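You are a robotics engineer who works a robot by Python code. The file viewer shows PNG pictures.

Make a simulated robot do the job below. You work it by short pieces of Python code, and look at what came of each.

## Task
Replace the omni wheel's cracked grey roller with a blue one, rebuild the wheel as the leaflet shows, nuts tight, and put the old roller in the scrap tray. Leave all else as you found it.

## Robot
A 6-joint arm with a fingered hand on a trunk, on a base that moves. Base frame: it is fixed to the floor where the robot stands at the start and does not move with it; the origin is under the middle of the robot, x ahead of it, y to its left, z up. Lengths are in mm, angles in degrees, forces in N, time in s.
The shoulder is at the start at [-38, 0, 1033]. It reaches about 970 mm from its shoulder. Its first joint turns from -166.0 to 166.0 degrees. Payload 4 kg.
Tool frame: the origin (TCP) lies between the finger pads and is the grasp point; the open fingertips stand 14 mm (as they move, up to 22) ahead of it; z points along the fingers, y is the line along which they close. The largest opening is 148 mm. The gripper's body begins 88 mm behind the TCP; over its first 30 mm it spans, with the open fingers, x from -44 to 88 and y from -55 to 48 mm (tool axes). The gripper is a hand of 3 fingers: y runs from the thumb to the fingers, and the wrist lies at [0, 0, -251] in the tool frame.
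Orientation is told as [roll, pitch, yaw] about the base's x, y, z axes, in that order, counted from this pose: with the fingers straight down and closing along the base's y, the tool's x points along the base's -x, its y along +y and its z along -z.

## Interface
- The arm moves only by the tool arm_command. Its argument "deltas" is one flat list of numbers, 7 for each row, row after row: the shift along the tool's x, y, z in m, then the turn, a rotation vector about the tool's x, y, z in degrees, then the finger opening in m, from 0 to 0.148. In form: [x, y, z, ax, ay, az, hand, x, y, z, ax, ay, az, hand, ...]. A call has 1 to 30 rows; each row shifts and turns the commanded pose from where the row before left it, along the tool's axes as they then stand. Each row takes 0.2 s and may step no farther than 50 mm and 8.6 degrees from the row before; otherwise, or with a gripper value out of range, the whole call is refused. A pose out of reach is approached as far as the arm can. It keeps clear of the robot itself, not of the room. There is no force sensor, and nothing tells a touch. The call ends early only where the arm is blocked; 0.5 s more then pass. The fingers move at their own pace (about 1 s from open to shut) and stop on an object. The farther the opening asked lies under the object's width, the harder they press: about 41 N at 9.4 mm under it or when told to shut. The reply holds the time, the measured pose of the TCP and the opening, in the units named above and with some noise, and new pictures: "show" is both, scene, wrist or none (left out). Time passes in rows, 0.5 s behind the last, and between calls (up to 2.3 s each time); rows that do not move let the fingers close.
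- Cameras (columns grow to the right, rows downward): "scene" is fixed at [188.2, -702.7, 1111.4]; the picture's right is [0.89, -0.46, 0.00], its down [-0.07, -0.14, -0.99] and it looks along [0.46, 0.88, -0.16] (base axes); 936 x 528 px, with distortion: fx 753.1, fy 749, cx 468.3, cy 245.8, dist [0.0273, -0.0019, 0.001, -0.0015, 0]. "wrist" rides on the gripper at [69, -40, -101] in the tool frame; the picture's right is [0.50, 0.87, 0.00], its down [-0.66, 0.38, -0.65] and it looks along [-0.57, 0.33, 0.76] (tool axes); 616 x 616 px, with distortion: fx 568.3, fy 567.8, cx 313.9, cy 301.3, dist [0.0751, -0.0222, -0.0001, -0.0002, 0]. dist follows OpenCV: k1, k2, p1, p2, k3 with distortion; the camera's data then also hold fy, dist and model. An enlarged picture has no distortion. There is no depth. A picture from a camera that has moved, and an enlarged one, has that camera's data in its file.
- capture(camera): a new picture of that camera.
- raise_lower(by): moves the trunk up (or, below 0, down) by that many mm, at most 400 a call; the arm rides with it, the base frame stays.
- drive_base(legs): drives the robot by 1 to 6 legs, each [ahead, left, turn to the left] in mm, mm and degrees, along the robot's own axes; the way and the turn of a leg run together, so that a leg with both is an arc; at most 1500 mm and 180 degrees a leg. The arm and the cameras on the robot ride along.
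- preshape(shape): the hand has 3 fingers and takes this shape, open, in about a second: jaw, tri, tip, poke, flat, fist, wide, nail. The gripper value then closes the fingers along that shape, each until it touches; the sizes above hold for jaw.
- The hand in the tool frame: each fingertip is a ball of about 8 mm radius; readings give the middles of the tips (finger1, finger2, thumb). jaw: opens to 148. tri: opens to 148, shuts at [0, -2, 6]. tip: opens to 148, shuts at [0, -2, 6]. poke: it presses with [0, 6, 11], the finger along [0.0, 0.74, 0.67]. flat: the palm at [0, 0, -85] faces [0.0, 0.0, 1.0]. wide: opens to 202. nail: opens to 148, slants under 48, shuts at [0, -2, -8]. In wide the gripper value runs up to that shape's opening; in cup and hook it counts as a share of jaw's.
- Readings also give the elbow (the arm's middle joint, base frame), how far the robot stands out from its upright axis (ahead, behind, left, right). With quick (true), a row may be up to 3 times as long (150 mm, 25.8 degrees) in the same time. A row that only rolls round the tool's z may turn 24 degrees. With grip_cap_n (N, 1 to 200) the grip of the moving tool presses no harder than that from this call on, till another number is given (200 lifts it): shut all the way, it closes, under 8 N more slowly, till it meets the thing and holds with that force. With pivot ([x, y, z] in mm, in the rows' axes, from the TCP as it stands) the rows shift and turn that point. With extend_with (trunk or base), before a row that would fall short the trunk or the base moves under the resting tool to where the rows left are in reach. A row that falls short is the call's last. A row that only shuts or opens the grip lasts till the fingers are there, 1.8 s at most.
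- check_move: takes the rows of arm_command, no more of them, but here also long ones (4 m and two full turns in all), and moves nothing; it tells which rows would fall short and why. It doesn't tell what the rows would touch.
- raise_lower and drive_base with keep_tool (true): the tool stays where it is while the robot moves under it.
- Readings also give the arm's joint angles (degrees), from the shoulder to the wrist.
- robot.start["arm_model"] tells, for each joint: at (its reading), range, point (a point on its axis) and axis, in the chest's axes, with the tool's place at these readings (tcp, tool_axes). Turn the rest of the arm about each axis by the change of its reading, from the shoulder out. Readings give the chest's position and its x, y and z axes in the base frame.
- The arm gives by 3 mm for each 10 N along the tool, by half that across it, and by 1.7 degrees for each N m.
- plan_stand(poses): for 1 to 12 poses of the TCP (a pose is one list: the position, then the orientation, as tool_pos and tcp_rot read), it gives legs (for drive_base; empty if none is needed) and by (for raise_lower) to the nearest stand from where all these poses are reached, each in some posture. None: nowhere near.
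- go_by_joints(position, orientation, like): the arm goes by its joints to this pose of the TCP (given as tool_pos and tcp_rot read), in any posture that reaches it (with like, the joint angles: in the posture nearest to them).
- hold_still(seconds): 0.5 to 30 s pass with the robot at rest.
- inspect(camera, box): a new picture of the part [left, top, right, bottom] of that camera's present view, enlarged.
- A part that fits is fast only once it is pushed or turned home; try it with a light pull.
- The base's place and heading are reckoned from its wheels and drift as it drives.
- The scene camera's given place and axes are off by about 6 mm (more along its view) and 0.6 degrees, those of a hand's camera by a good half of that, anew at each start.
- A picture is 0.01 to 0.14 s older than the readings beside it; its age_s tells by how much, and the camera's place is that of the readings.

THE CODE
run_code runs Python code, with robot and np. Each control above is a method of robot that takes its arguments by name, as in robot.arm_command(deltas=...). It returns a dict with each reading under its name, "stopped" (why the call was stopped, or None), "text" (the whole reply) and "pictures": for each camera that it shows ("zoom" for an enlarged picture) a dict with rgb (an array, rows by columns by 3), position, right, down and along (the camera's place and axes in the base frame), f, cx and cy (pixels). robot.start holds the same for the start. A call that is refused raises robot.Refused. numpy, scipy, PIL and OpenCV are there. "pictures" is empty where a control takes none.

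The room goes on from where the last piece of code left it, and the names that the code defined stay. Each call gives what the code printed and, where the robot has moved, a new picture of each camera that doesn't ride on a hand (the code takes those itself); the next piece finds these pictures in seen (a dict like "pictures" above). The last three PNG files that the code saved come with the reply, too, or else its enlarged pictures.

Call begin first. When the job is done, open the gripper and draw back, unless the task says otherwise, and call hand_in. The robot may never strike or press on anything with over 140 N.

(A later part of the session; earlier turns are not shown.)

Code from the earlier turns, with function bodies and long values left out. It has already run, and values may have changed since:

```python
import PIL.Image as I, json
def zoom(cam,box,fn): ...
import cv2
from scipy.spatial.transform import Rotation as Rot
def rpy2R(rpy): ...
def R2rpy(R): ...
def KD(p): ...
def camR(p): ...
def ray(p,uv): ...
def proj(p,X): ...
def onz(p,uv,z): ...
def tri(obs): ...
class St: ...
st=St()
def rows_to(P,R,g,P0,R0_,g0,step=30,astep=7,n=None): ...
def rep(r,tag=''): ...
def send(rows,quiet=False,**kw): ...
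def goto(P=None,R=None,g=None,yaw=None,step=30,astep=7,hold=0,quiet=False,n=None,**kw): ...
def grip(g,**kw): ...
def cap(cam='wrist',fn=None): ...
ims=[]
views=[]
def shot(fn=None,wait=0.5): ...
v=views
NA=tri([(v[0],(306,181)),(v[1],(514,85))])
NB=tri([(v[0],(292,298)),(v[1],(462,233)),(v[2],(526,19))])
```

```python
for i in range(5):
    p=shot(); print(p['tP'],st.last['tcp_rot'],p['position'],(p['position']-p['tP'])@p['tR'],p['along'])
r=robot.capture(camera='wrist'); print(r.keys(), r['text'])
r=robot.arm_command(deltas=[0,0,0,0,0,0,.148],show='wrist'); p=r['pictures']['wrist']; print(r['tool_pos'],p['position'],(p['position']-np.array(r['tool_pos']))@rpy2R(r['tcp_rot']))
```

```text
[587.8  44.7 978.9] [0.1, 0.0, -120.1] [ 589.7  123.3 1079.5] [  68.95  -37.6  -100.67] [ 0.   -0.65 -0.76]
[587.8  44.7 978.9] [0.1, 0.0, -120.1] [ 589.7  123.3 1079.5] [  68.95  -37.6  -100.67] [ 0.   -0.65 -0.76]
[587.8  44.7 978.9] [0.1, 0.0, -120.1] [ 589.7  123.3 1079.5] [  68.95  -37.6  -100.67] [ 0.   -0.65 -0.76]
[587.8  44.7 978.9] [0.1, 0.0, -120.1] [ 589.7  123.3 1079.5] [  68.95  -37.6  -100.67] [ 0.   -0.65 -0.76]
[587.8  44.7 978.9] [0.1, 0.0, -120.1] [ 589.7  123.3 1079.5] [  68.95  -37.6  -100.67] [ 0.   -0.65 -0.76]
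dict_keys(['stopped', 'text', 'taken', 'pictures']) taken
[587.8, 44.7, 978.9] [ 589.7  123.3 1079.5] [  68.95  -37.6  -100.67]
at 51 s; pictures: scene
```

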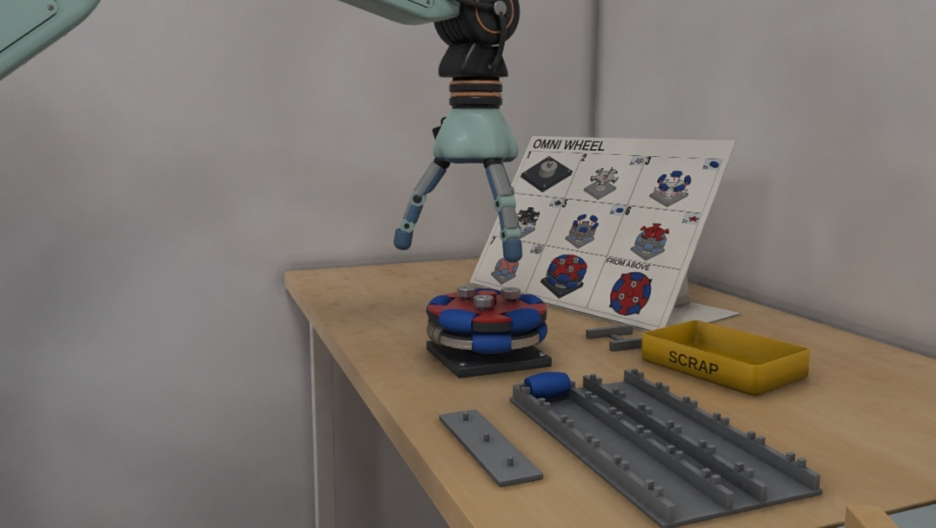

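```python
views=[]
def shot(fn=None,wait=0.5):
    r=robot.hold_still(seconds=wait); p=cap('wrist',fn); p['tP']=np.array(r['tool_pos']); p['tR']=rpy2R(r['tcp_rot']); p['tips']=np.array(r['fingertips']); p['cP']=st.P.copy(); p['cR']=st.R.copy(); p['j']=r['joint angles']; st.last=r; return p
def yawof(R=None):
    return R2rpy(st.R if R is None else R)[2]
st.yaw=-120.
def turn(yaw,P=None,astep=20,**kw):
    # pure roll about the vertical, any amount
    if P is not None: goto(P,quiet=True)
    d=yaw-st.yaw
    if abs(d)<1e-6: return st.last
    n=int(np.ceil(abs(d)/astep)); r=send([[0,0,0,0,0,-d/n,st.g/1000]]*n,**kw); st.yaw=yaw; st.R=rpy2R([0,0,yaw]); return r
for yaw,z in [(-120,950),(-165,950),(-210,950),(-240,980),(-180,990),(-135,980),(-90,990),(-75,950),(-30,950),(15,950),(60,950),(45,990),(0,980),(-45,990)]:
    turn(yaw,P=[625,76,z]); views.append(shot()); rep(st.last)
def sheet(ims,cols,fn,scale=1):
    ims=list(ims)
    while len(ims)%cols: ims.append(np.zeros_like(ims[0]))
    im=np.vstack([np.hstack(ims[i:i+cols]) for i in range(0,len(ims),cols)])
    if scale!=1: im=cv2.resize(im,None,fx=scale,fy=scale,interpolation=cv2.INTER_AREA)
    I.fromarray(im).save(fn)
sheet([p['rgb'] for p in views],5,'a.png',0.6)
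```

```text
t=52.8 pos [624.5, 73.3, 949.5] rot [0.1, 0.0, -120.1] g 147.7 err [-0.5 -2.7 -0.5] j [-6.8, 41.9, 0.0, 48.9, -1.3, 78.6, 37.0] 
 t=54.5 pos [623.3, 75.4, 949.0] rot [0.1, 0.0, -164.9] g 147.7 err [-1.7 -0.6 -1. ] j [-6.9, 41.8, 0.0, 49.2, -1.4, 78.4, 82.0] 
 t=56.3 pos [623.0, 75.3, 949.5] rot [0.0, -0.1, 150.0] g 147.7 err [-2.  -0.7 -0.5] j [-7.0, 42.1, 0.0, 48.6, -1.3, 78.9, 127.1] 
 t=58.1 pos [625.0, 76.7, 977.4] rot [0.0, -0.1, 120.0] g 147.7 err [ 0.   0.7 -2.6] j [-7.0, 41.9, 0.0, 44.1, -1.2, 83.5, 156.9] 
 t=60.4 pos [623.8, 78.2, 989.6] rot [0.1, -0.1, -179.9] g 147.7 err [-1.2  2.2 -0.4] j [-7.2, 41.7, 0.0, 42.8, -1.5, 85.1, 97.1] 
 t=62.3 pos [623.6, 76.3, 980.6] rot [0.2, 0.0, -135.4] g 147.7 err [-1.4  0.3  0.6] j [-7.2, 41.4, 0.0, 44.9, -1.6, 83.1, 52.5] 
 t=64.4 pos [624.2, 77.2, 989.6] rot [-0.1, -0.1, -89.8] g 147.7 err [-0.8  1.2 -0.4] j [-7.1, 41.7, 0.0, 42.6, -1.3, 85.3, 6.9] 
 t=66.4 pos [624.2, 75.2, 949.0] rot [-0.1, 0.0, -75.1] g 147.7 err [-0.8 -0.8 -1. ] j [-7.0, 42.3, 0.0, 48.2, -1.3, 79.0, -7.7] 
 t=68.2 pos [624.9, 76.6, 948.4] rot [-0.1, 0.0, -30.1] g 147.7 err [-0.1  0.6 -1.6] j [-7.0, 42.1, 0.0, 48.6, -1.3, 78.7, -52.8] 
 t=69.9 pos [624.6, 76.5, 948.2] rot [0.0, 0.1, 14.9] g 147.7 err [-0.4  0.5 -1.8] j [-7.0, 42.2, 0.0, 48.7, -1.3, 78.6, -97.8] 
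 t=71.6 pos [623.1, 77.8, 948.7] rot [0.1, 0.2, 60.0] g 147.7 err [-1.9  1.8 -1.3] j [-7.1, 42.0, 0.0, 49.0, -1.3, 78.6, -142.8] 
 t=73.5 pos [625.2, 76.1, 987.2] rot [0.1, 0.0, 45.0] g 147.7 err [ 0.2  0.1 -2.8] j [-7.1, 42.0, 0.0, 42.6, -1.3, 85.0, -127.9] 
 t=75.5 pos [624.5, 76.3, 978.0] rot [0.0, 0.1, 0.0] g 147.7 err [-0.5  0.3 -2. ] j [-7.0, 41.6, 0.0, 44.7, -1.3, 83.2, -82.8] 
 t=77.8 pos [625.0, 77.4, 987.5] rot [0.0, 0.0, -44.9] g 147.7 err [ 0.   1.4 -2.5] j [-7.1, 41.7, 0.0, 43.0, -1.3, 84.8, -38.1]
at 78 s; pictures: scene, a.png
```

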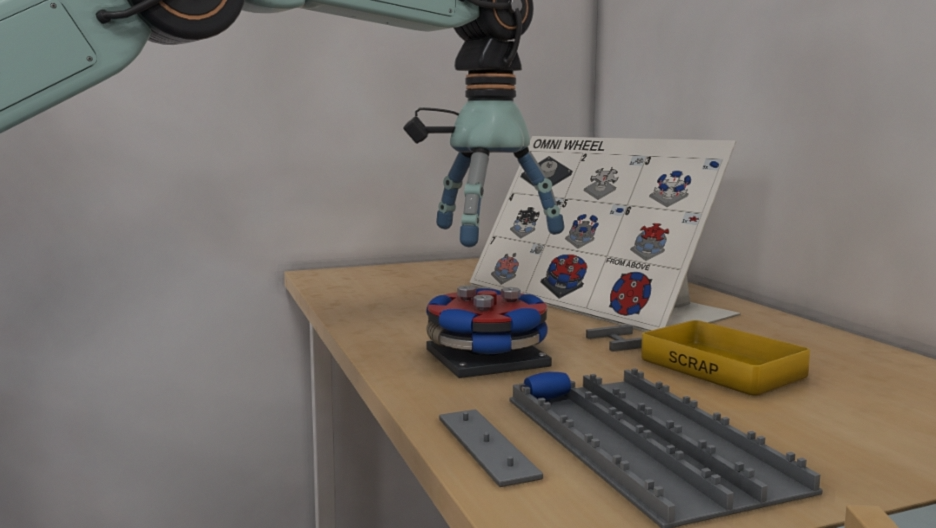

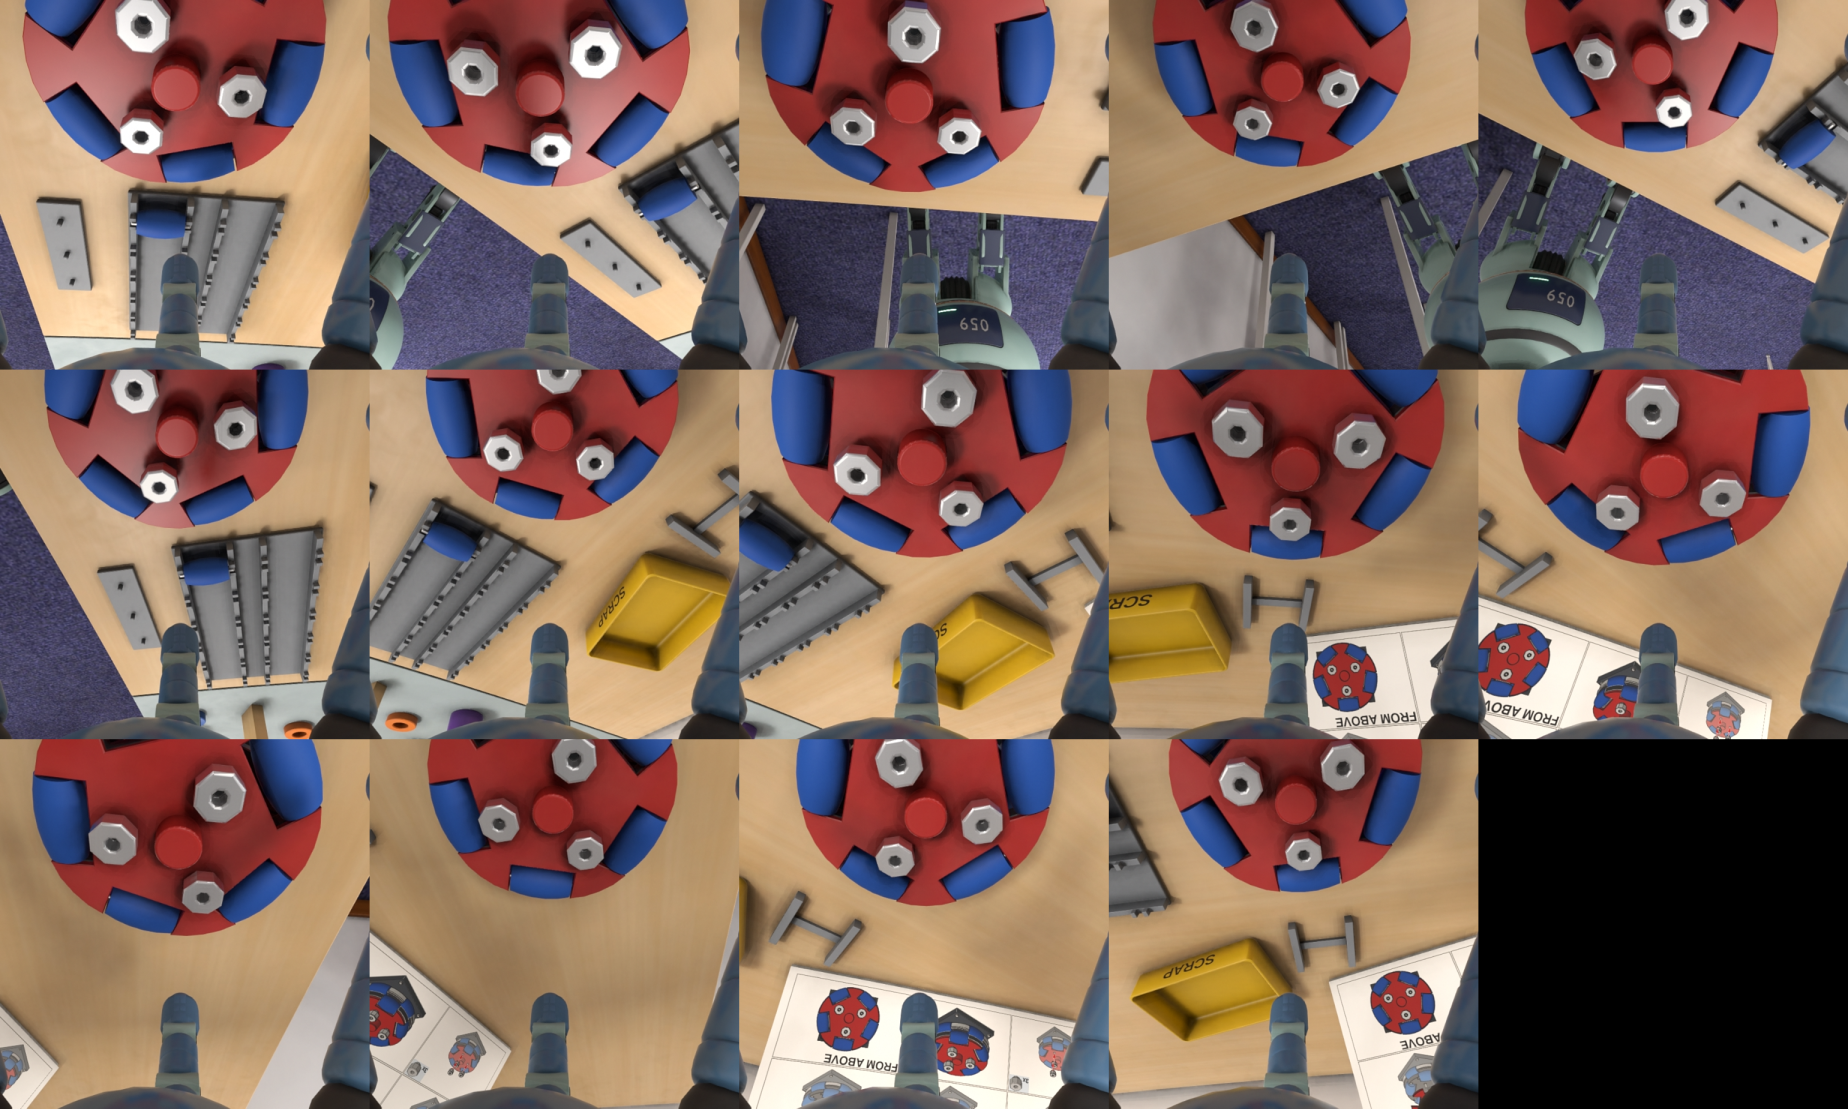

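```python
def ortho(p,c,z,half,res,img=None):
    # picture up = +x, left = +y
    if np.isscalar(half): half=(half,half)
    nx,ny=int(round(2*half[0]/res)),int(round(2*half[1]/res))
    xs=c[0]+half[0]-(np.arange(nx)+.5)*res; ys=c[1]+half[1]-(np.arange(ny)+.5)*res
    X=np.stack([np.repeat(xs,ny),np.tile(ys,nx),np.full(nx*ny,float(z))],1)
    uv=fproj(p,X).astype(np.float32).reshape(nx,ny,2)
    return cv2.remap(p['rgb'] if img is None else img,uv[...,0],uv[...,1],cv2.INTER_CUBIC)
def fproj(p,X,pos=None,R=None):
    K,d=KD(p); Xc=(np.atleast_2d(X)-(p['position'] if pos is None else pos))@(camR(p) if R is None else R)
    zz=np.maximum(Xc[:,2],1e-3); x=Xc[:,0]/zz;y=Xc[:,1]/zz;r2=np.minimum(x*x+y*y,2.0);k=1+d[0]*r2+d[1]*r2*r2+d[4]*r2**3
    xd=x*k+2*d[2]*x*y+d[3]*(r2+2*x*x);yd=y*k+d[2]*(r2+2*y*y)+2*d[3]*x*y
    return np.stack([K[0,0]*xd+K[0,2],K[1,1]*yd+K[1,2]],1)
def o2w(c,half,res,uv):
    if np.isscalar(half): half=(half,half)
    return np.array([c[0]+half[0]-(uv[1]+.5)*res,c[1]+half[1]-(uv[0]+.5)*res])
def w2o(c,half,res,X):
    if np.isscalar(half): half=(half,half)
    X=np.atleast_2d(X); return np.stack([(c[1]+half[1]-X[:,1])/res-.5,(c[0]+half[0]-X[:,0])/res-.5],1)
sheet([ortho(p,(625,76),901,75,0.4) for p in views],5,'a.png')
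```

```text
at 78 s; pictures: a.png
```

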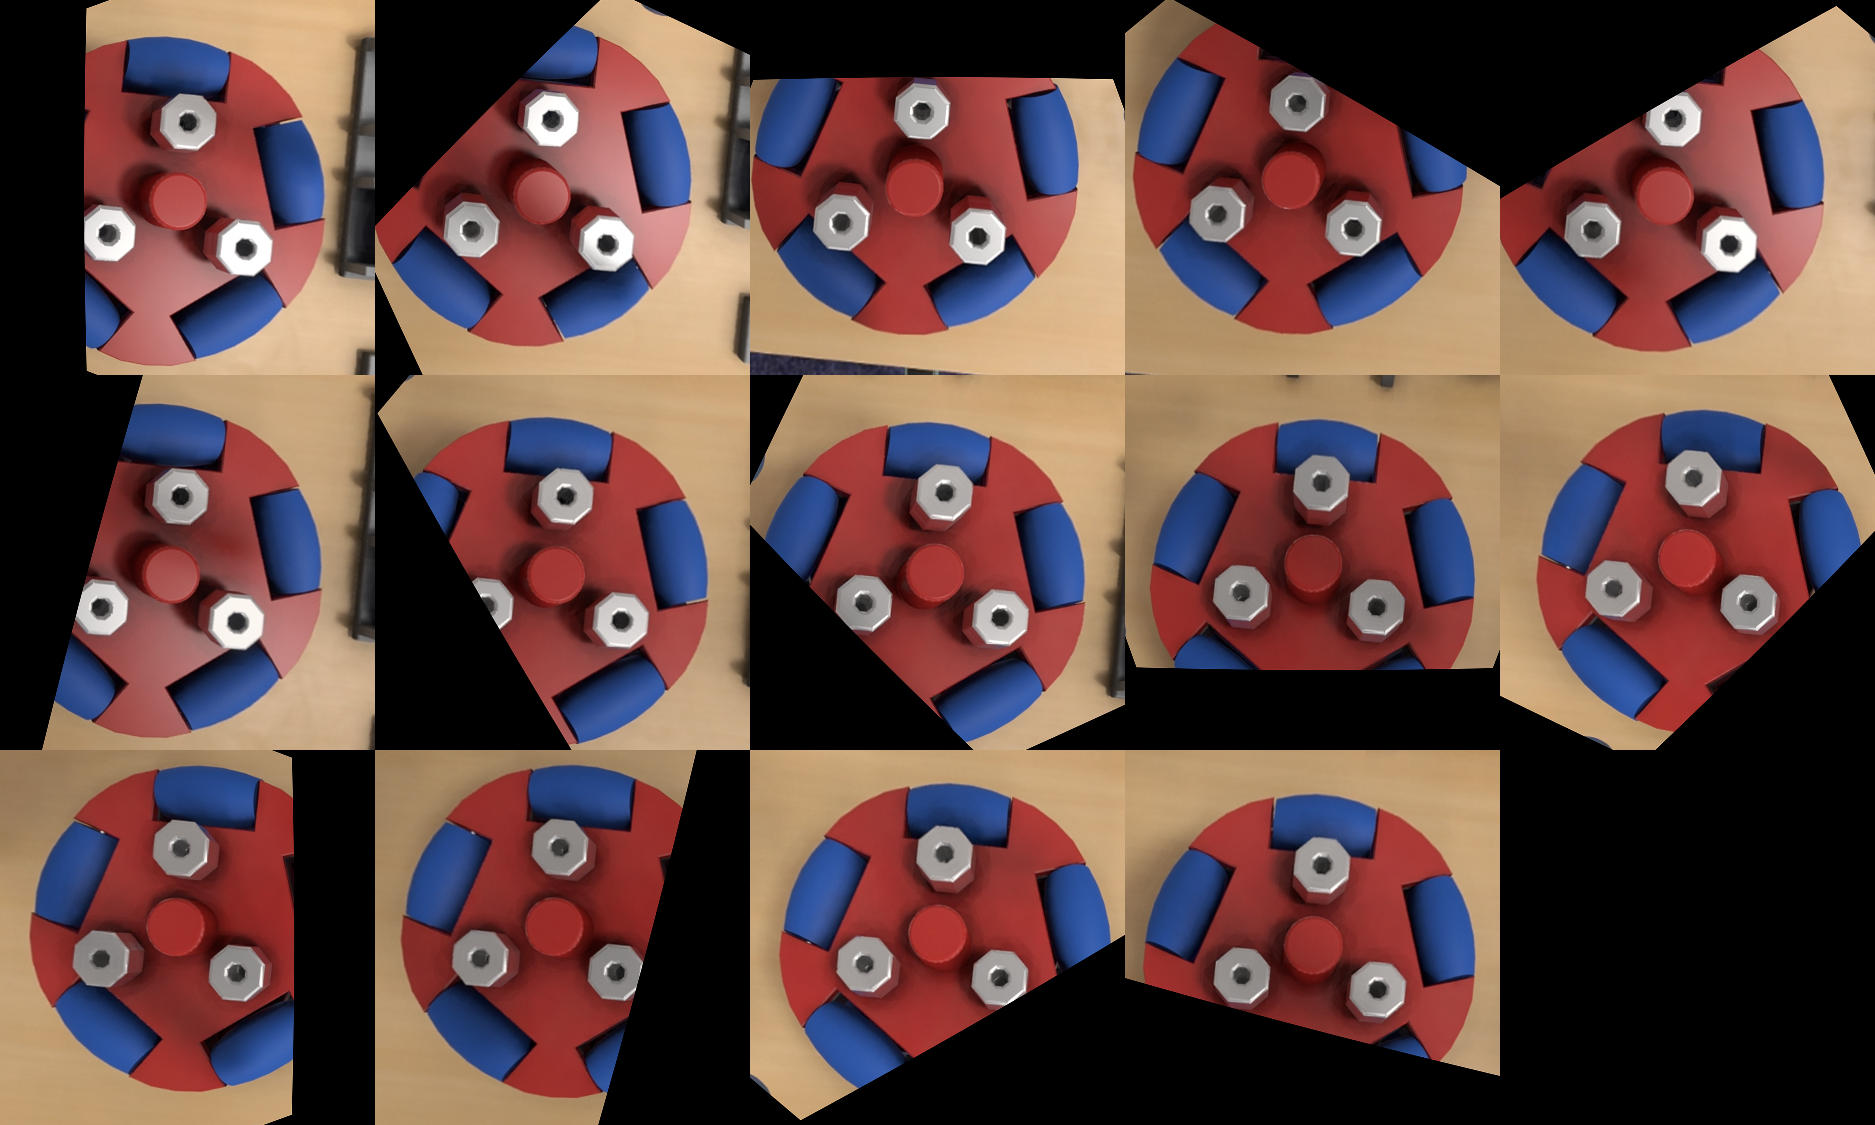

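```python
from scipy import ndimage as ndi
from scipy.optimize import least_squares
def nut_top(p,c,z,half=22,res=0.15,ret=False):
    o=ortho(p,c,z,half,res).astype(float); 
    mn=o.min(2);mx=o.max(2); m=(mn>105)&((mx-mn)<0.22*mx)
    m=ndi.binary_closing(m,iterations=2); m=ndi.binary_fill_holes(m); m=ndi.binary_opening(m,iterations=8)
    l,n=ndi.label(m)
    if n==0: return None
    ar=ndi.sum(m,l,range(1,n+1)); k=np.argmax(ar)+1; m=l==k
    if (ndi.binary_dilation(m,iterations=4)&(mx==0)).any(): return None
    cy,cx=ndi.center_of_mass(m); w=o2w(c,half,res,(cx,cy))
    return np.array([w[0],w[1],z]),ar.max()*res*res
N0=[np.array([655.,76,901]),np.array([605.,53,901]),np.array([611.,106,901])]
obs=[]
for i,p in enumerate(views):
    for k,c in enumerate(N0):
        t=nut_top(p,c,901)
        if t is not None and 330<t[1]<420: obs.append((i,k,fproj(p,t[0])[0]))
        print(i,k,t)
```

```text
0 0 (array([651.14,  75.7 , 901.  ]), np.float64(397.44))
0 1 (array([600.75,  53.11, 901.  ]), np.float64(399.9375))
0 2 None
1 0 (array([652.18,  80.39, 901.  ]), np.float64(387.4725))
1 1 (array([602.59,  58.25, 901.  ]), np.float64(388.61999999999995))
1 2 (array([608.1 , 112.34, 901.  ]), np.float64(386.05499999999995))
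2 0 (array([655.38,  82.13, 901.  ]), np.float64(392.0625))
2 1 (array([605.3 ,  59.75, 901.  ]), np.float64(393.41249999999997))
2 2 (array([610.96, 114.36, 901.  ]), np.float64(393.5925))
3 0 (array([658.57,  81.88, 901.  ]), np.float64(387.5625))
3 1 (array([608.65,  59.51, 901.  ]), np.float64(387.675))
3 2 (array([614.32, 113.94, 901.  ]), np.float64(388.41749999999996))
4 0 None
4 1 (array([602.25,  59.19, 901.  ]), np.float64(395.09999999999997))
4 2 (array([607.97, 113.84, 901.  ]), np.float64(392.94))
5 0 (array([651.36,  78.7 , 901.  ]), np.float64(387.6975))
5 1 (array([601.22,  56.25, 901.  ]), np.float64(395.03249999999997))
5 2 None
6 0 (array([651.5 ,  74.79, 901.  ]), np.float64(385.6725))
6 1 (array([601.77,  52.62, 901.  ]), np.float64(383.91749999999996))
6 2 None
7 0 (array([652.97,  73.12, 901.  ]), np.float64(396.17999999999995))
7 1 (array([602.84,  50.78, 901.  ]), np.float64(391.59))
7 2 None
8 0 (array([656.76,  72.36, 901.  ]), np.float64(387.0225))
8 1 (array([607.09,  50.25, 901.  ]), np.float64(382.6125))
8 2 (array([612.74, 104.48, 901.  ]), np.float64(383.69249999999994))
9 0 (array([658.65,  73.58, 901.  ]), np.float64(391.3425))
9 1 (array([608.84,  51.48, 901.  ]), np.float64(387.71999999999997))
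9 2 (array([614.47, 105.5 , 901.  ]), np.float64(385.46999999999997))
10 0 (array([660.66,  78.5 , 901.  ]), np.float64(391.11749999999995))
10 1 (array([610.62,  56.22, 901.  ]), np.float64(387.85499999999996))
10 2 (array([616.37, 110.49, 901.  ]), np.float64(388.4625))
11 0 (array([661.02,  76.86, 901.  ]), np.float64(391.3875))
11 1 None
11 2 (array([616.53, 108.82, 901.  ]), np.float64(388.84499999999997))
12 0 (array([658.42,  73.16, 901.  ]), np.float64(390.6225))
12 1 None
12 2 (array([614.3 , 105.08, 901.  ]), np.float64(387.53999999999996))
13 0 (array([653.87,  72.16, 901.  ]), np.float64(392.265))
13 1 (array([604.04,  49.83, 901.  ]), np.float64(387.2699999999999))
13 2 (array([609.67, 104.2 , 901.  ]), np.float64(388.8225))
at 78 s; pictures: none, as the robot has not moved
```

```python
Cn=np.array([69.,-40,-101]); 
Rn=np.mean([p['tR'].T@camR(p) for p in views],0); U,_,V=np.linalg.svd(Rn); Rn=U@V
def base_pose(p,src):
    if src=='cam': R=camR(p)@Rn.T; return p['position']-R@Cn,R
    if src=='tool': return p['tP'],p['tR']
    if src=='cmd': return p['cP'],p['cR']
def campose(P,R,x): return P+R@(Cn+x[:3]), R@Rn@Rot.from_rotvec(x[3:6],degrees=True).as_matrix()
for src in ['cam','tool','cmd']:
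    def res(x):
        out=[]
        for i,k,uv in obs:
            c,Rc=campose(*base_pose(views[i],src),x); out+=list(fproj(views[i],x[6+3*k:9+3*k],c,Rc)[0]-uv)
        return np.r_[out,x[:3]/3*1.0,x[3:6]/.4*1.0]
    s=least_squares(res,np.r_[np.zeros(6),np.concatenate(N0)]); print(src,s.x,np.sqrt(np.mean(s.fun[:-6]**2)))
for p in views: print(base_pose(p,'cam')[0]-p['cP'],p['tP']-p['cP'],R2rpy(base_pose(p,'cam')[1]),R2rpy(p['tR']))
```

```text
cam [  3.65   1.94   0.01  -0.61   0.39   0.27 655.96  77.27 901.79 605.74  54.9  901.87 611.51 109.45 901.75] 1.420889225194608
tool [  4.81   1.9   -0.02  -0.81   0.27   0.17 655.11  77.25 901.1  604.61  54.98 901.16 610.56 109.98 900.77] 1.7883572853485963
cmd [  4.17   4.42  -0.     0.29  -0.11  -0.29 656.78  77.51 896.52 605.43  54.3  896.47 611.08 110.27 896.64] 1.5259425748850888
[ 0.59 -2.7   1.13] [-0.5 -2.7 -0.5] [   0.09    0.02 -120.  ] [   0.1    0.  -120.1]
[-0.98 -1.5  -2.05] [-1.7 -0.6 -1. ] [   0.07   -0.   -164.91] [   0.1    0.  -164.9]
[-0.08  0.18  0.08] [-2.  -0.7 -0.5] [  0.12  -0.08 150.04] [  0.   -0.1 150. ]
[ 1.2  -0.04 -1.65] [ 0.   0.7 -2.6] [  0.11  -0.14 120.09] [  0.   -0.1 120. ]
[-1.07  1.03 -0.14] [-1.2  2.2 -0.4] [   0.19   -0.11 -179.97] [   0.1   -0.1 -179.9]
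[-0.02  0.6  -0.16] [-1.4  0.3  0.6] [   0.13   -0.12 -135.24] [   0.2    0.  -135.4]
[ 0.56  0.07 -1.51] [-0.8  1.2 -0.4] [ -0.19   0.06 -89.91] [ -0.1  -0.1 -89.8]
[ 1.35 -0.32 -0.67] [-0.8 -0.8 -1. ] [ -0.11  -0.   -75.27] [ -0.1   0.  -75.1]
[ 1.66  0.61 -1.47] [-0.1  0.6 -1.6] [ -0.06   0.03 -30.19] [ -0.1   0.  -30.1]
[-0.11  0.4  -2.37] [-0.4  0.5 -1.8] [-0.03  0.12 14.91] [ 0.   0.1 14.9]
[-0.77  1.89 -1.15] [-1.9  1.8 -1.3] [ 0.12  0.11 59.96] [ 0.1  0.2 60. ]
[ 0.78  1.7  -2.94] [ 0.2  0.1 -2.8] [ 0.05  0.07 45.13] [ 0.1  0.  45. ]
[ 0.45  0.79 -2.38] [-0.5  0.3 -2. ] [-0.05  0.13 -0.1 ] [0.  0.1 0. ]
[-0.22 -0.05 -2.23] [ 0.   1.4 -2.5] [ -0.05  -0.08 -44.84] [  0.    0.  -44.9]
at 78 s; pictures: none, as the robot has not moved
```

```python
turn(-30,P=[625,76,990])
for rpy,P in [([0,18,-30],[625,76,985]),([0,-18,-30],[625,76,985]),([18,0,-30],[625,76,985]),([-18,0,-30],[625,76,985])]:
    goto(P,R=rpy2R(rpy),quiet=True); views.append(shot()); rep(st.last)
goto([625,76,990],R=rpy2R([0,0,-30]),quiet=True)
for P,yaw in [([560,20,980],-30),([520,-60,960],-30),([560,-120,950],-75),([600,-60,960],-120),([580,-160,940],-165),([700,-40,960],-30),([700,20,960],0),([640,180,960],-120)]:
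    if P[1]>100: goto([660,60,990],quiet=True)
    turn(yaw,P=P); views.append(shot()); rep(st.last)
sheet([p['rgb'] for p in views[14:]],4,'a.png',0.75)
```

```text
t=80.0 pos [622.5, 74.5, 985.6] rot [0.2, 8.4, -29.8] g 147.7 err [-2.5 -1.5  0.6] j [-5.0, 56.8, 0.0, 13.4, 4.2, 106.0, -54.2] 
 t=82.3 pos [622.6, 76.8, 985.7] rot [0.0, -27.3, -30.0] g 147.7 err [-2.4  0.8  0.7] j [-14.4, 24.8, 0.0, 79.3, -28.7, 48.7, -30.2] 
 t=84.0 pos [625.0, 75.8, 986.2] rot [18.1, -9.4, -30.2] g 147.7 err [ 0.  -0.2  1.2] j [-3.0, 26.1, 0.0, 74.5, 12.1, 51.8, -64.6] 
 t=86.1 pos [623.3, 75.8, 985.2] rot [-17.9, -9.8, -30.1] g 147.7 err [-1.7 -0.2  0.2] j [-14.8, 48.2, 0.0, 33.6, -22.1, 94.0, -43.9] 
 t=88.7 pos [560.8, 19.1, 977.4] rot [-0.1, -9.6, -30.2] g 147.7 err [ 0.8 -0.9 -2.6] j [-4.5, 21.9, 0.0, 81.1, -7.4, 58.8, -52.1] 
 t=90.4 pos [521.4, -60.6, 956.9] rot [0.1, -9.5, -30.2] g 147.7 err [ 1.4 -0.6 -3.1] j [4.7, 17.1, 0.0, 92.6, -4.1, 51.1, -62.1] 
 t=92.9 pos [564.2, -122.3, 958.3] rot [6.5, -6.8, -75.7] g 147.7 err [ 4.2 -2.3  8.3] j [10.9, 24.6, 0.0, 80.0, -1.6, 56.1, -24.5] 
 t=95.4 pos [603.1, -61.1, 968.4] rot [9.4, 0.0, -119.9] g 147.7 err [ 3.1 -1.1  8.4] j [4.1, 28.9, 0.0, 70.3, -3.9, 61.6, 27.5] 
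 t=98.2 pos [583.0, -162.1, 955.1] rot [6.5, 6.6, -164.7] g 147.7 err [ 3.  -2.1 15.1] j [14.8, 29.4, 0.0, 72.2, 0.4, 59.1, 60.6] 
 t=102.8 pos [695.3, -45.5, 979.7] rot [-0.1, -9.7, -30.1] g 147.7 err [-4.7 -5.5 19.7] j [2.2, 57.2, 0.0, 13.6, -4.1, 89.9, -62.3] 
 t=105.3 pos [695.6, 13.1, 976.2] rot [-4.6, -8.2, 0.3] g 147.7 err [-4.4 -6.9 16.2] j [-3.0, 57.1, 0.0, 14.8, -5.6, 89.5, -87.4] 
 t=109.8 pos [637.8, 173.5, 953.9] rot [9.3, 0.3, -120.1] g 147.7 err [-2.2 -6.5 -6.1] j [-17.9, 42.8, 0.0, 47.6, -10.3, 73.1, 50.0]
at 110 s; pictures: scene, a.png
```

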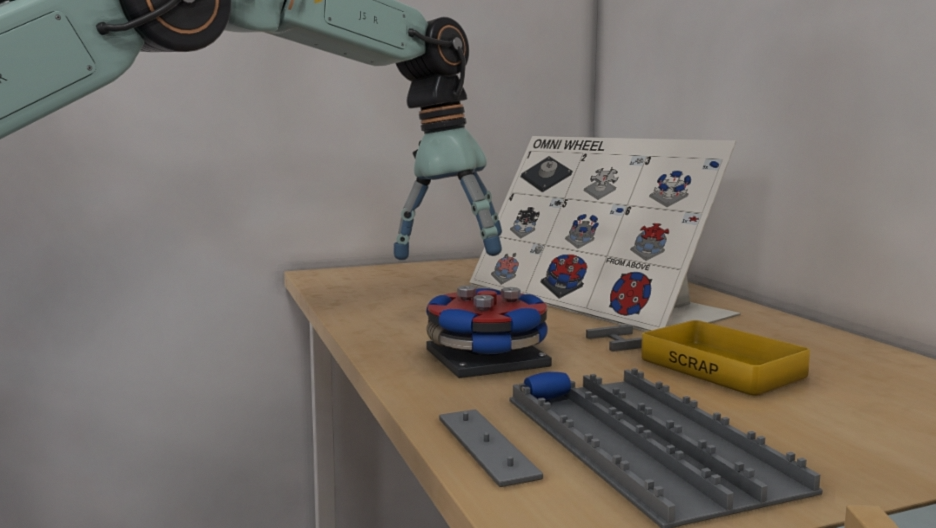

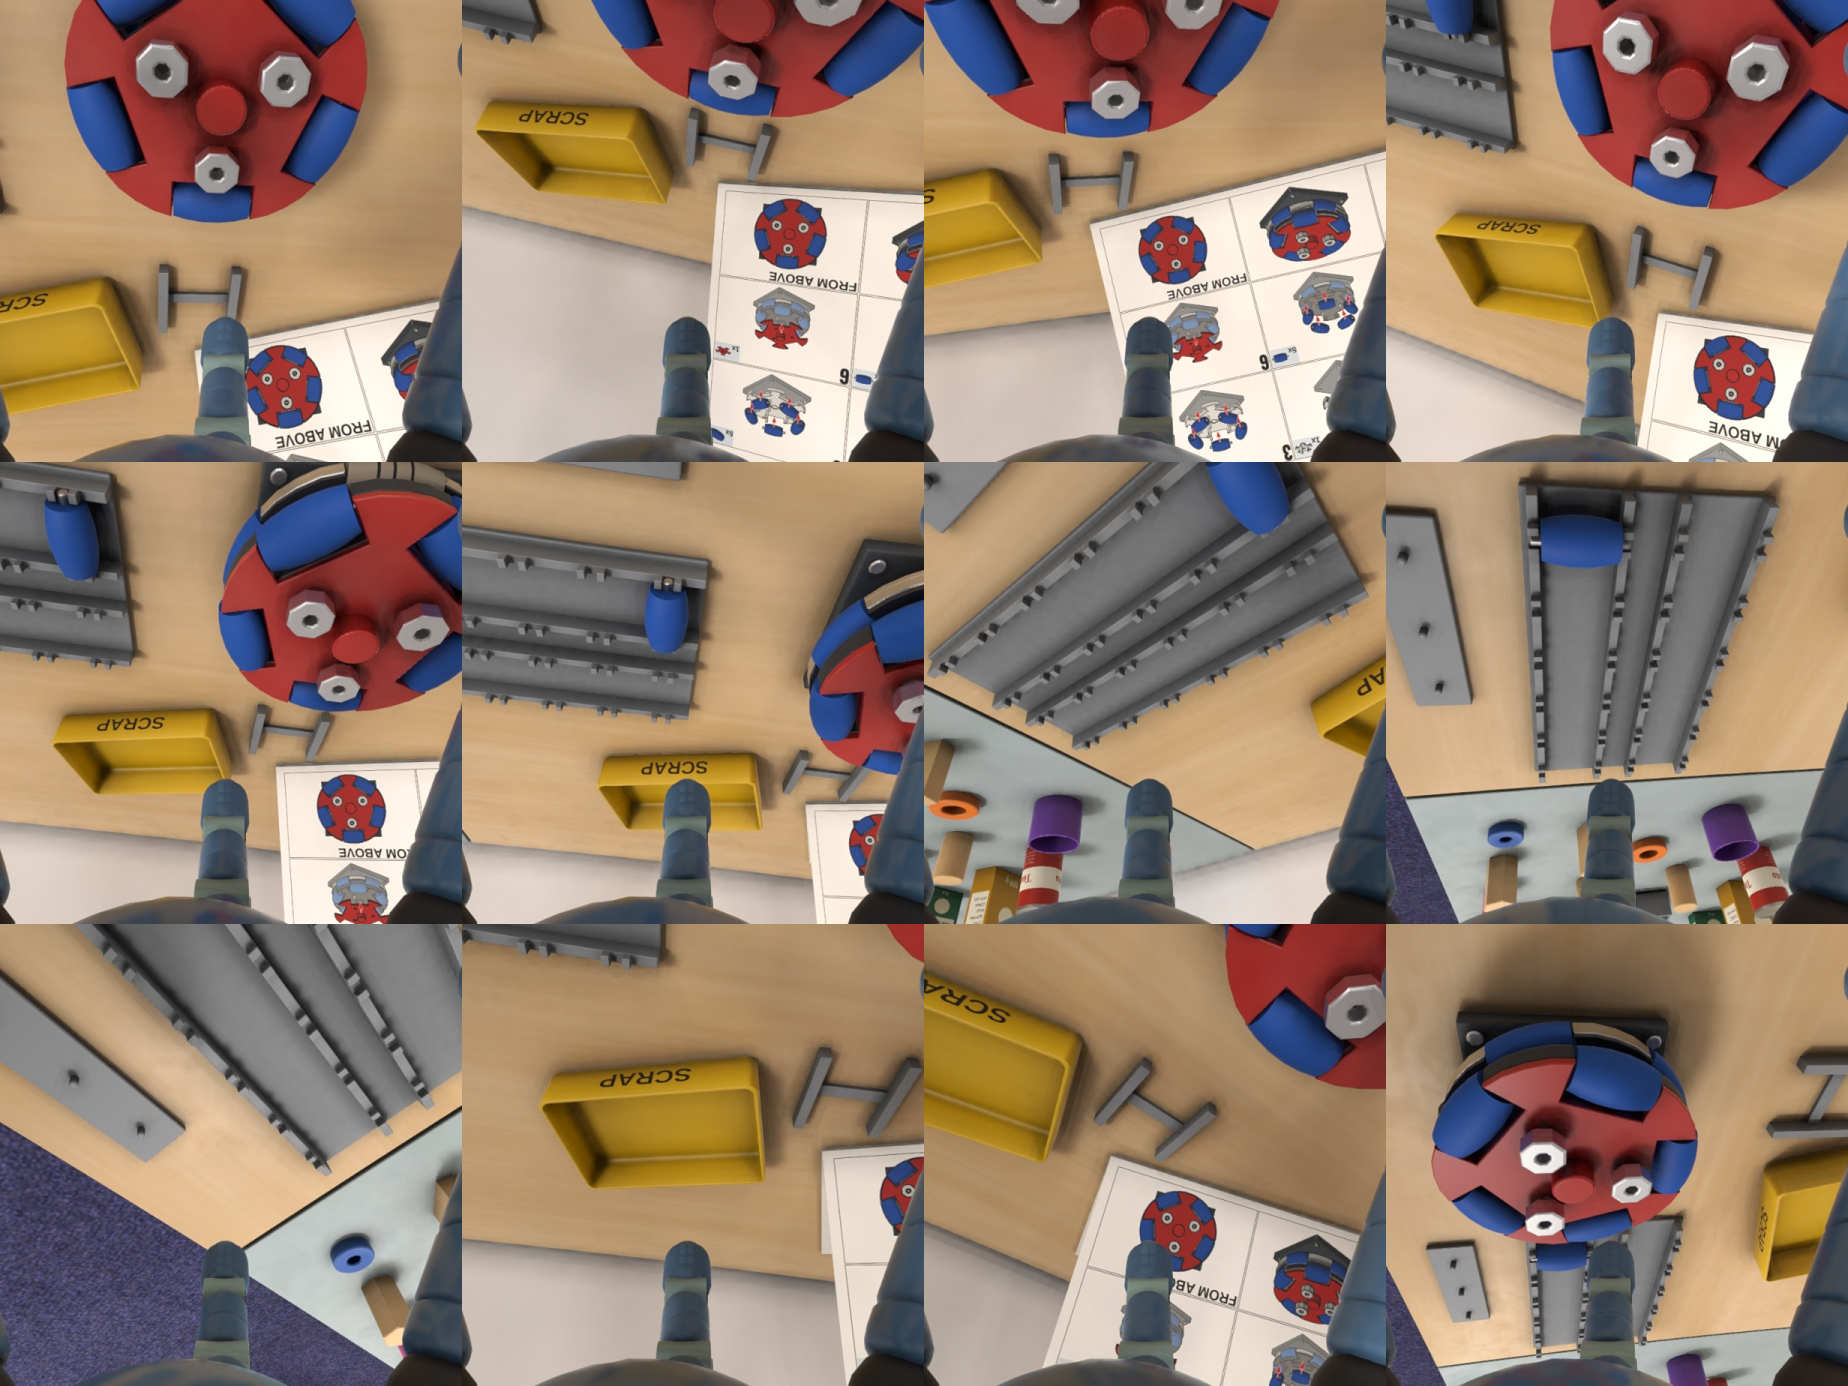

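```python
def sync(r=None):
    r=r or robot.hold_still(seconds=0.5); st.last=r; st.P=np.array(r['tool_pos']); st.R=rpy2R(r['tcp_rot'])
def send(rows,tolp=6,tola=2.5,**kw):
    for i in range(0,len(rows),30):
        ch=rows[i:i+30]
        r=robot.arm_command(deltas=[float(x) for row in ch for x in row],**kw); st.last=r
        for row in ch:
            st.P=st.P+st.R@np.array(row[:3])*1000; st.R=st.R@Rot.from_rotvec(row[3:6],degrees=True).as_matrix(); st.g=row[6]*1000
        ep=np.linalg.norm(np.array(r['tool_pos'])-st.P); ea=np.degrees(Rot.from_matrix(st.R.T@rpy2R(r['tcp_rot'])).magnitude())
        if r['stopped'] or 'short' in r['text'] or ep>tolp or ea>tola:
            print(r['text'],'\nexpected',st.P,R2rpy(st.R))
            if r['stopped'] or 'short' in r['text']: sync(r)
            raise RuntimeError('move did not end as planned')
    return r
sync(); print(st.last['text'])
goto([600,150,985],R=rpy2R([0,0,-120]))
st.yaw=-120.
es=[];ea=[]
for yaw,P in [(-120,[600,140,985]),(-90,[600,120,975]),(-60,[600,100,970]),(-30,[600,76,970])]:
    turn(yaw,P=P); views.append(shot()); rep(st.last); es.append(views[-1]['tP']-st.P); ea.append(Rot.from_matrix(views[-1]['tR']@st.R.T).as_rotvec(degrees=True))
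print(np.mean(es,0),np.mean(ea,0))
```

```text
time: 110.3
tool_pos: [637.8, 173.5, 953.9]
tcp_rot: [9.3, 0.3, -120.1]
grip_width: 147.7
shape: jaw
fingertips: [[71.0, 40.5, 6.1], [-71.6, 41.3, 5.5], [-0.4, -81.8, 6.2]]
joint angles: [-17.9, 42.8, 0.0, 47.6, -10.3, 73.1, 50.0]
elbow: [272.6, 86.4, 1228.7]
trunk travel left (down, up): [-184.0, 133.0]
robot x, y, heading: [0.9, 1.2, -0.0]
stands out: [721.0, 312.0, 336.0, 260.0]
chest position: [-67.1, 0.4, 1039.2]
chest axes: [[0.9828, 0.0, -0.1845], [0.0, 1.0, 0.0], [0.1845, 0.0, 0.9828]]
 t=111.1 pos [600.2, 152.1, 984.6] rot [0.3, 0.2, -120.2] g 147.7 err [ 0.2  2.1 -0.4] j [-14.5, 38.5, 0.0, 50.1, -2.8, 80.9, 44.8] 
 t=112.2 pos [598.8, 139.8, 983.4] rot [0.2, 0.1, -120.2] g 147.7 err [-1.2 -0.2 -1.6] j [-13.4, 38.1, 0.0, 50.9, -2.7, 80.5, 43.7] 
 t=114.2 pos [600.2, 120.4, 975.1] rot [0.1, -0.4, -90.1] g 147.7 err [0.2 0.4 0.1] j [-11.7, 37.1, 0.0, 54.0, -2.6, 78.3, 12.0] 
 t=116.0 pos [600.6, 99.4, 970.5] rot [0.0, -0.1, -60.0] g 147.7 err [ 0.6 -0.6  0.5] j [-9.6, 36.9, 0.0, 55.3, -1.9, 77.3, -20.2] 
 t=118.0 pos [601.0, 75.6, 969.6] rot [-0.5, -0.1, -29.8] g 147.7 err [ 1.  -0.4 -0.4] j [-7.5, 36.1, 0.0, 56.7, -1.8, 76.7, -52.3] 
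[ 0.15 -0.2  -0.35] [-0.25 -0.05 -0.03]
at 118 s; pictures: scene
```

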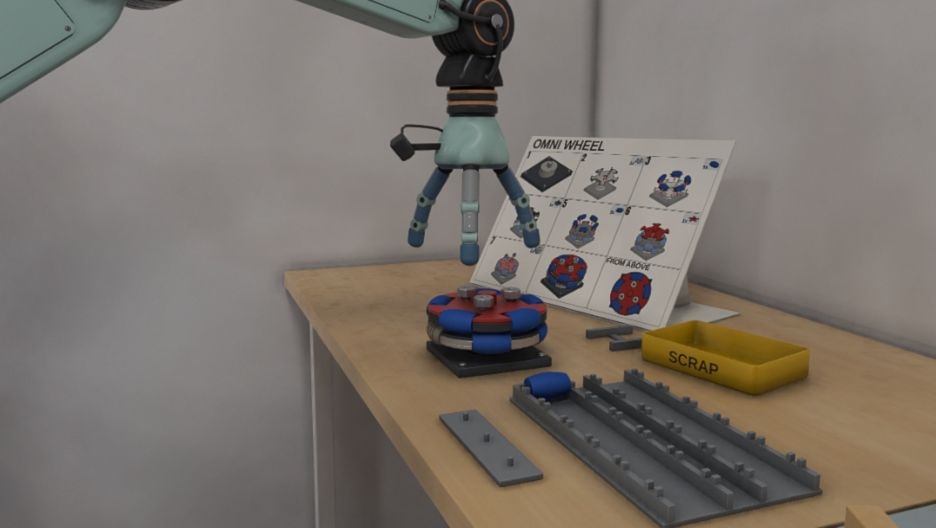

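```python
st.R=Rot.from_rotvec([-0.25,-0.05,0],degrees=True).as_matrix()@st.R
HE=np.array([3.65,1.94,0.01,-0.61,0.39,0.27])
def fix(p,he=None):
    q=dict(p); c,Rc=campose(*base_pose(p,'cam'),HE if he is None else he); q['position']=c; q['right'],q['down'],q['along']=Rc.T; return q
# mask of the hand in the wrist picture (open jaw)
hm=np.zeros((616,616),np.uint8)
cv2.fillPoly(hm,[np.array([[258,415],[342,415],[345,575],[440,616],[85,616],[250,572]]),np.array([[616,300],[525,545],[510,616],[616,616]]),np.array([[0,500],[25,570],[25,616],[0,616]]),np.array([[616,45],[600,80],[616,115]])],255)
sift=cv2.SIFT_create(nfeatures=1500,contrastThreshold=0.015)
def feats(p,c,z,half,res):
    q=fix(p); o=ortho(q,c,z,half,res); m=ortho(q,c,z,half,res,img=255-hm); m=cv2.erode((m>250).astype(np.uint8),np.ones((15,15)))
    g=cv2.cvtColor(o,cv2.COLOR_RGB2GRAY); kp=sift.detect(g,m)
    seen_={}
    for k in kp: k.angle=0; seen_[(round(k.pt[0],1),round(k.pt[1],1))]=k
    kp=[k for k in seen_.values() if k.size<14]
    if not kp: return np.zeros((0,2)),np.zeros((0,2)),np.zeros((0,128),np.float32)
    kp,de=sift.compute(g,kp); W=np.array([o2w(c,half,res,k.pt) for k in kp])
    return W,fproj(q,np.c_[W,np.full(len(W),z)]),de
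tracks=[]
import itertools
for c,z,half,res,gate in [((720,0),830,(330,450),0.6,25),((625,77),887,75,0.3,5),((200,0),0,(700,900),2.0,40)]:
    F=[feats(p,c,z,half,res) for p in views]
    par={}
    def find(a):
        while par.setdefault(a,a)!=a: a=par[a]
        return a
    for i,j in itertools.combinations(range(len(views)),2):
        if len(F[i][0])<3 or len(F[j][0])<3: continue
        if np.dot(views[i]['along'],views[j]['along'])<0.8: continue
        from scipy.spatial.distance import cdist
        D=cdist(F[i][2],F[j][2]); G=cdist(F[i][0],F[j][0]); D[G>gate]=1e4
        a=D.argmin(1); b=D.argmin(0); Ds=np.sort(D,1)
        for k in range(len(a)):
            if b[a[k]]==k and Ds[k,0]<170 and Ds[k,0]<0.6*Ds[k,1]:
                X,e=tri([(fix(views[i]),F[i][1][k]),(fix(views[j]),F[j][1][a[k]])])
                if e[0]<1.2*max(1,np.linalg.norm(X-views[i]['position'])/250): par[find((i,k))]=find((j,a[k]))
    T={}
    for a in list(par): T.setdefault(find(a),[]).append(a)
    n0=len(tracks)
    for t in T.values():
        if len(set(i for i,k in t))==len(t) and len(t)>=(3 if z>0 else 2):
            ob=[(i,F[i][1][k]) for i,k in t]; X,e=tri([(fix(views[i]),uv) for i,uv in ob])
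            if (z==0 and abs(X[2])<150) or (z>0 and 800<X[2]<1000): tracks.append((X,ob))
    print(z,len(tracks)-n0)
print(np.bincount([i for X,ob in tracks for i,uv in ob]))
```

```text
830 659
887 246
0 602
[162 297 202 157 440 294 204 204 282 204  56 109 277 321 280 166 213 344 159  34  16  72 348  36 104  67 139 195 231 303]
at 118 s; pictures: none, as the robot has not moved
```

```python
from scipy.sparse import lil_matrix
import time
nutobs=[[],[],[]]
for i,p in enumerate(views):
    q=fix(p)
    for k,c in enumerate([(656,77.3),(605.7,54.9),(611.5,109.5)]):
        t=nut_top(q,c,901.8,half=16)
        if t is not None and 365<t[1]<410: nutobs[k].append((i,fproj(q,t[0])[0]))
print([len(n) for n in nutobs])
rng=np.random.default_rng(0)
tr=[(np.array([*c,901.8]),nutobs[k]) for k,c in enumerate([(656,77.3),(605.7,54.9),(611.5,109.5)])]+[t for t in tracks if t[0][2]>500 or len(t[1])>2 or rng.random()<0.3]
def meanpose(p):
    P1,R1=base_pose(p,'cam'); return (P1+p['tP'])/2, Rot.from_matrix([R1,p['tR']]).mean().as_matrix()
MP=[meanpose(p) for p in views]; nv=len(views)
def runBA(tr,x0=None,it=12):
    vi=np.array([i for X,ob in tr for i,uv in ob]); ti=np.array([k for k,(X,ob) in enumerate(tr) for _ in ob]); UV=np.array([uv for X,ob in tr for i,uv in ob]); w=np.where(ti<3,3.,1.)
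    K,d=KD(views[0]); UN=cv2.undistortPoints(UV.reshape(-1,1,2),K,d).reshape(-1,2)
    P0=np.array([m[0] for m in MP]);R00=np.array([m[1] for m in MP]); nt=len(tr); nc=6+6*nv
    def f(xc,Xs):
        he=xc[:6];dv=xc[6:].reshape(nv,6); R=Rot.from_rotvec(dv[:,3:],degrees=True).as_matrix()@R00; P=P0+dv[:,:3]
        C=P+R@(Cn+he[:3]); Rc=R@(Rn@Rot.from_rotvec(he[3:],degrees=True).as_matrix())
        Xc=np.einsum('ni,nij->nj',Xs[ti]-C[vi],Rc[vi]); return (Xc[:,:2]/Xc[:,2:]-UN)*568
    xc=np.r_[HE,np.zeros(6*nv)] if x0 is None else x0.copy(); Xs=np.array([X for X,ob in tr])
    sig=np.r_[3,3,3,.5,.5,.5,np.tile([.6,.6,.6,.07,.07,.07],nv)]
    import scipy.sparse as sp, scipy.sparse.linalg as spl
    n=len(vi)
    for _ in range(it):
        r0=f(xc,Xs); e=np.linalg.norm(r0,axis=1); ww=w/0.5/np.sqrt(1+(e/0.6)**2)
        rows=[];cols=[];vals=[];rr=np.arange(2*n)
        def add(J,col): rows.append(rr);cols.append(np.repeat(col,2));vals.append((J*ww[:,None]).ravel())
        for k in range(6):
            x=xc.copy();x[k]+=1e-4;add((f(x,Xs)-r0)/1e-4,np.full(n,k))
            x=xc.copy();x[6+k::6]+=1e-4;add((f(x,Xs)-r0)/1e-4,6+6*vi+k)
        for k in range(3):
            X=Xs.copy();X[:,k]+=1e-4;add((f(xc,X)-r0)/1e-4,nc+3*ti+k)
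        J=sp.csr_matrix((np.concatenate(vals),(np.concatenate(rows),np.concatenate(cols))),shape=(2*n,nc+3*nt))
        H=(J.T@J+sp.diags(np.r_[1/sig**2,np.full(3*nt,1e-4)])).tocsc(); g=J.T@(r0*ww[:,None]).ravel(); g[:nc]+=xc/sig**2
        lu=spl.splu(H); dx=-lu.solve(g); xc+=dx[:nc]; Xs+=dx[nc:].reshape(-1,3)
    sd=[np.sqrt(lu.solve(np.eye(1,nc+3*nt,k)[0])[k]) for k in list(range(6))+[nc,nc+1,nc+2]]
    return xc,Xs,np.linalg.norm(f(xc,Xs),axis=1),np.array(sd),vi,ti
t=time.time(); xc,Xs,e,sd,vi,ti=runBA(tr); print(time.time()-t)
print('HE',xc[:6],'sd',sd,'median px',np.median(e),'nuts',Xs[:3],np.median(e[ti<3]))
dv=xc[6:].reshape(nv,6); print(dv.std(0))
for i,p in enumerate(views):
    P=MP[i][0]+dv[i,:3]; print(i,'cam',base_pose(p,'cam')[0]-P,'tool',p['tP']-P,'cmd',p['cP']-P,dv[i,3:])
print('floor z',np.median(Xs[Xs[:,2]<300,2]))
```

```text
[22, 20, 18]
12.365600109100342
HE [ 4.06  3.33 -5.96 -0.22  0.01  0.3 ] sd [0.2  0.18 0.77 0.03 0.05 0.05 0.14 0.13 0.79] median px 0.2075485796273133 nuts [[655.95  77.15 904.9 ]
 [605.16  54.79 904.9 ]
 [611.18 109.91 904.87]] 0.07531772108070162
[0.42 0.42 0.47 0.03 0.05 0.04]
0 cam [ 0.51 -0.77  1.61] tool [-0.59 -0.78 -0.03] cmd [-0.09  1.92  0.47] [ 0.02 -0.01 -0.03]
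1 cam [ 0.25 -0.61 -0.52] tool [-0.47  0.29  0.53] cmd [1.23 0.89 1.53] [-0.01  0.05 -0.06]
2 cam [ 0.32 -0.19  0.84] tool [-1.6  -1.07  0.27] cmd [ 0.4  -0.37  0.77] [ 0.02 -0.02 -0.02]
3 cam [0.72 0.05 0.04] tool [-0.48  0.79 -0.91] cmd [-0.48  0.09  1.69] [ 0.02 -0.02 -0.02]
4 cam [-0.21 -0.01  0.65] tool [-0.34  1.16  0.39] cmd [ 0.86 -1.04  0.79] [-0.02  0.01 -0.03]
5 cam [0.96 0.21 0.43] tool [-0.42 -0.09  1.19] cmd [ 0.98 -0.39  0.59] [-0.09  0.01  0.02]
6 cam [ 0.93 -0.37 -1.23] tool [-0.43  0.76 -0.12] cmd [ 0.37 -0.44  0.28] [ 0.   -0.    0.05]
7 cam [ 0.69 -0.23  0.82] tool [-1.46 -0.71  0.48] cmd [-0.66  0.09  1.48] [0.01 0.02 0.06]
8 cam [ 1.55  0.23 -0.21] tool [-0.21  0.23 -0.33] cmd [-0.11 -0.37  1.27] [ 0.04 -0.    0.07]
9 cam [-0.26 -0.02 -0.1 ] tool [-0.55  0.07  0.47] cmd [-0.15 -0.43  2.27] [ 0.02 -0.05  0.04]
10 cam [0.11 0.96 0.4 ] tool [-1.03  0.87  0.25] cmd [ 0.87 -0.93  1.55] [ 0.04 -0.05 -0.04]
11 cam [0.29 0.63 0.16] tool [-0.29 -0.97  0.3 ] cmd [-0.49 -1.07  3.1 ] [-0.04  0.05 -0.05]
12 cam [ 0.82  0.53 -0.86] tool [-0.12  0.04 -0.48] cmd [ 0.38 -0.26  1.52] [ 0.01 -0.05 -0.06]
13 cam [-0.22 -0.03 -0.49] tool [-0.    1.42 -0.76] cmd [-0.    0.02  1.74] [0.01 0.03 0.02]
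14 cam [ 1.2   0.12 -0.64] tool [-1.5  -1.29 -0.04] cmd [ 1.    0.21 -0.64] [-0.02  0.09 -0.03]
15 cam [ 1.03 -0.27 -0.36] tool [-0.92  0.39 -0.42] cmd [ 1.48 -0.41 -1.12] [ 0.01 -0.04 -0.02]
16 cam [ 0.96 -0.07  0.24] tool [ 0.49 -0.55  0.89] cmd [ 0.49 -0.35 -0.31] [-0.04  0.09  0.05]
17 cam [0.31 0.48 0.84] tool [-0.94 -0.6  -0.94] cmd [ 0.76 -0.4  -1.14] [-0.03  0.05 -0.11]
18 cam [-0.11  0.   -0.98] tool [-1.24 -0.14 -0.24] cmd [-2.04  0.76  2.36] [-0.05  0.01  0.02]
19 cam [ 0.02  0.29 -0.33] tool [-1.33 -0.16 -0.6 ] cmd [-2.73  0.44  2.5 ] [-0.03 -0.03 -0.  ]
20 cam [ 0.66  0.42 -0.23] tool [-0.79 -0.18  0.25] cmd [-4.99  2.12 -8.05] [-0.02  0.01  0.  ]
21 cam [ 0.88  0.28 -0.32] tool [ 0.17 -0.44 -0.42] cmd [-2.93  0.66 -8.82] [-0.03  0.02 -0.02]
22 cam [ 1.66  0.39 -0.39] tool [-0.32  0.81 -0.07] cmd [ -3.32   2.91 -15.17] [-0.02 -0.    0.01]
23 cam [ 1.08 -1.28 -0.65] tool [-0.87  0.2  -0.25] cmd [  3.83   5.7  -19.95] [ 0.02 -0.04  0.04]
24 cam [ 1.   -0.33  0.61] tool [-0.4  -1.25  0.67] cmd [  4.     5.65 -15.53] [0.01 0.08 0.01]
25 cam [ 0.91  0.23 -0.18] tool [-0.32  0.05 -0.46] cmd [1.88 6.55 5.64] [ 0.07 -0.   -0.01]
26 cam [ 1.63  0.6  -0.37] tool [-1.84  0.19 -0.11] cmd [-0.64  0.39  1.49] [ 0.03 -0.02  0.02]
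27 cam [ 1.09 -0.41 -0.12] tool [0.18 0.4  0.23] cmd [-0.02  0.    0.13] [ 0.05 -0.05  0.07]
28 cam [-0.34  0.04 -0.17] tool [-1.24 -0.29  1.51] cmd [-1.84  0.31  1.01] [ 0.02 -0.05  0.03]
29 cam [0.67 0.35 0.17] tool [-0.24 -0.34  0.11] cmd [-1.24  0.06  0.51] [ 0.04 -0.11 -0.03]
floor z -1.5778142032247133
at 118 s; pictures: none, as the robot has not moved
```

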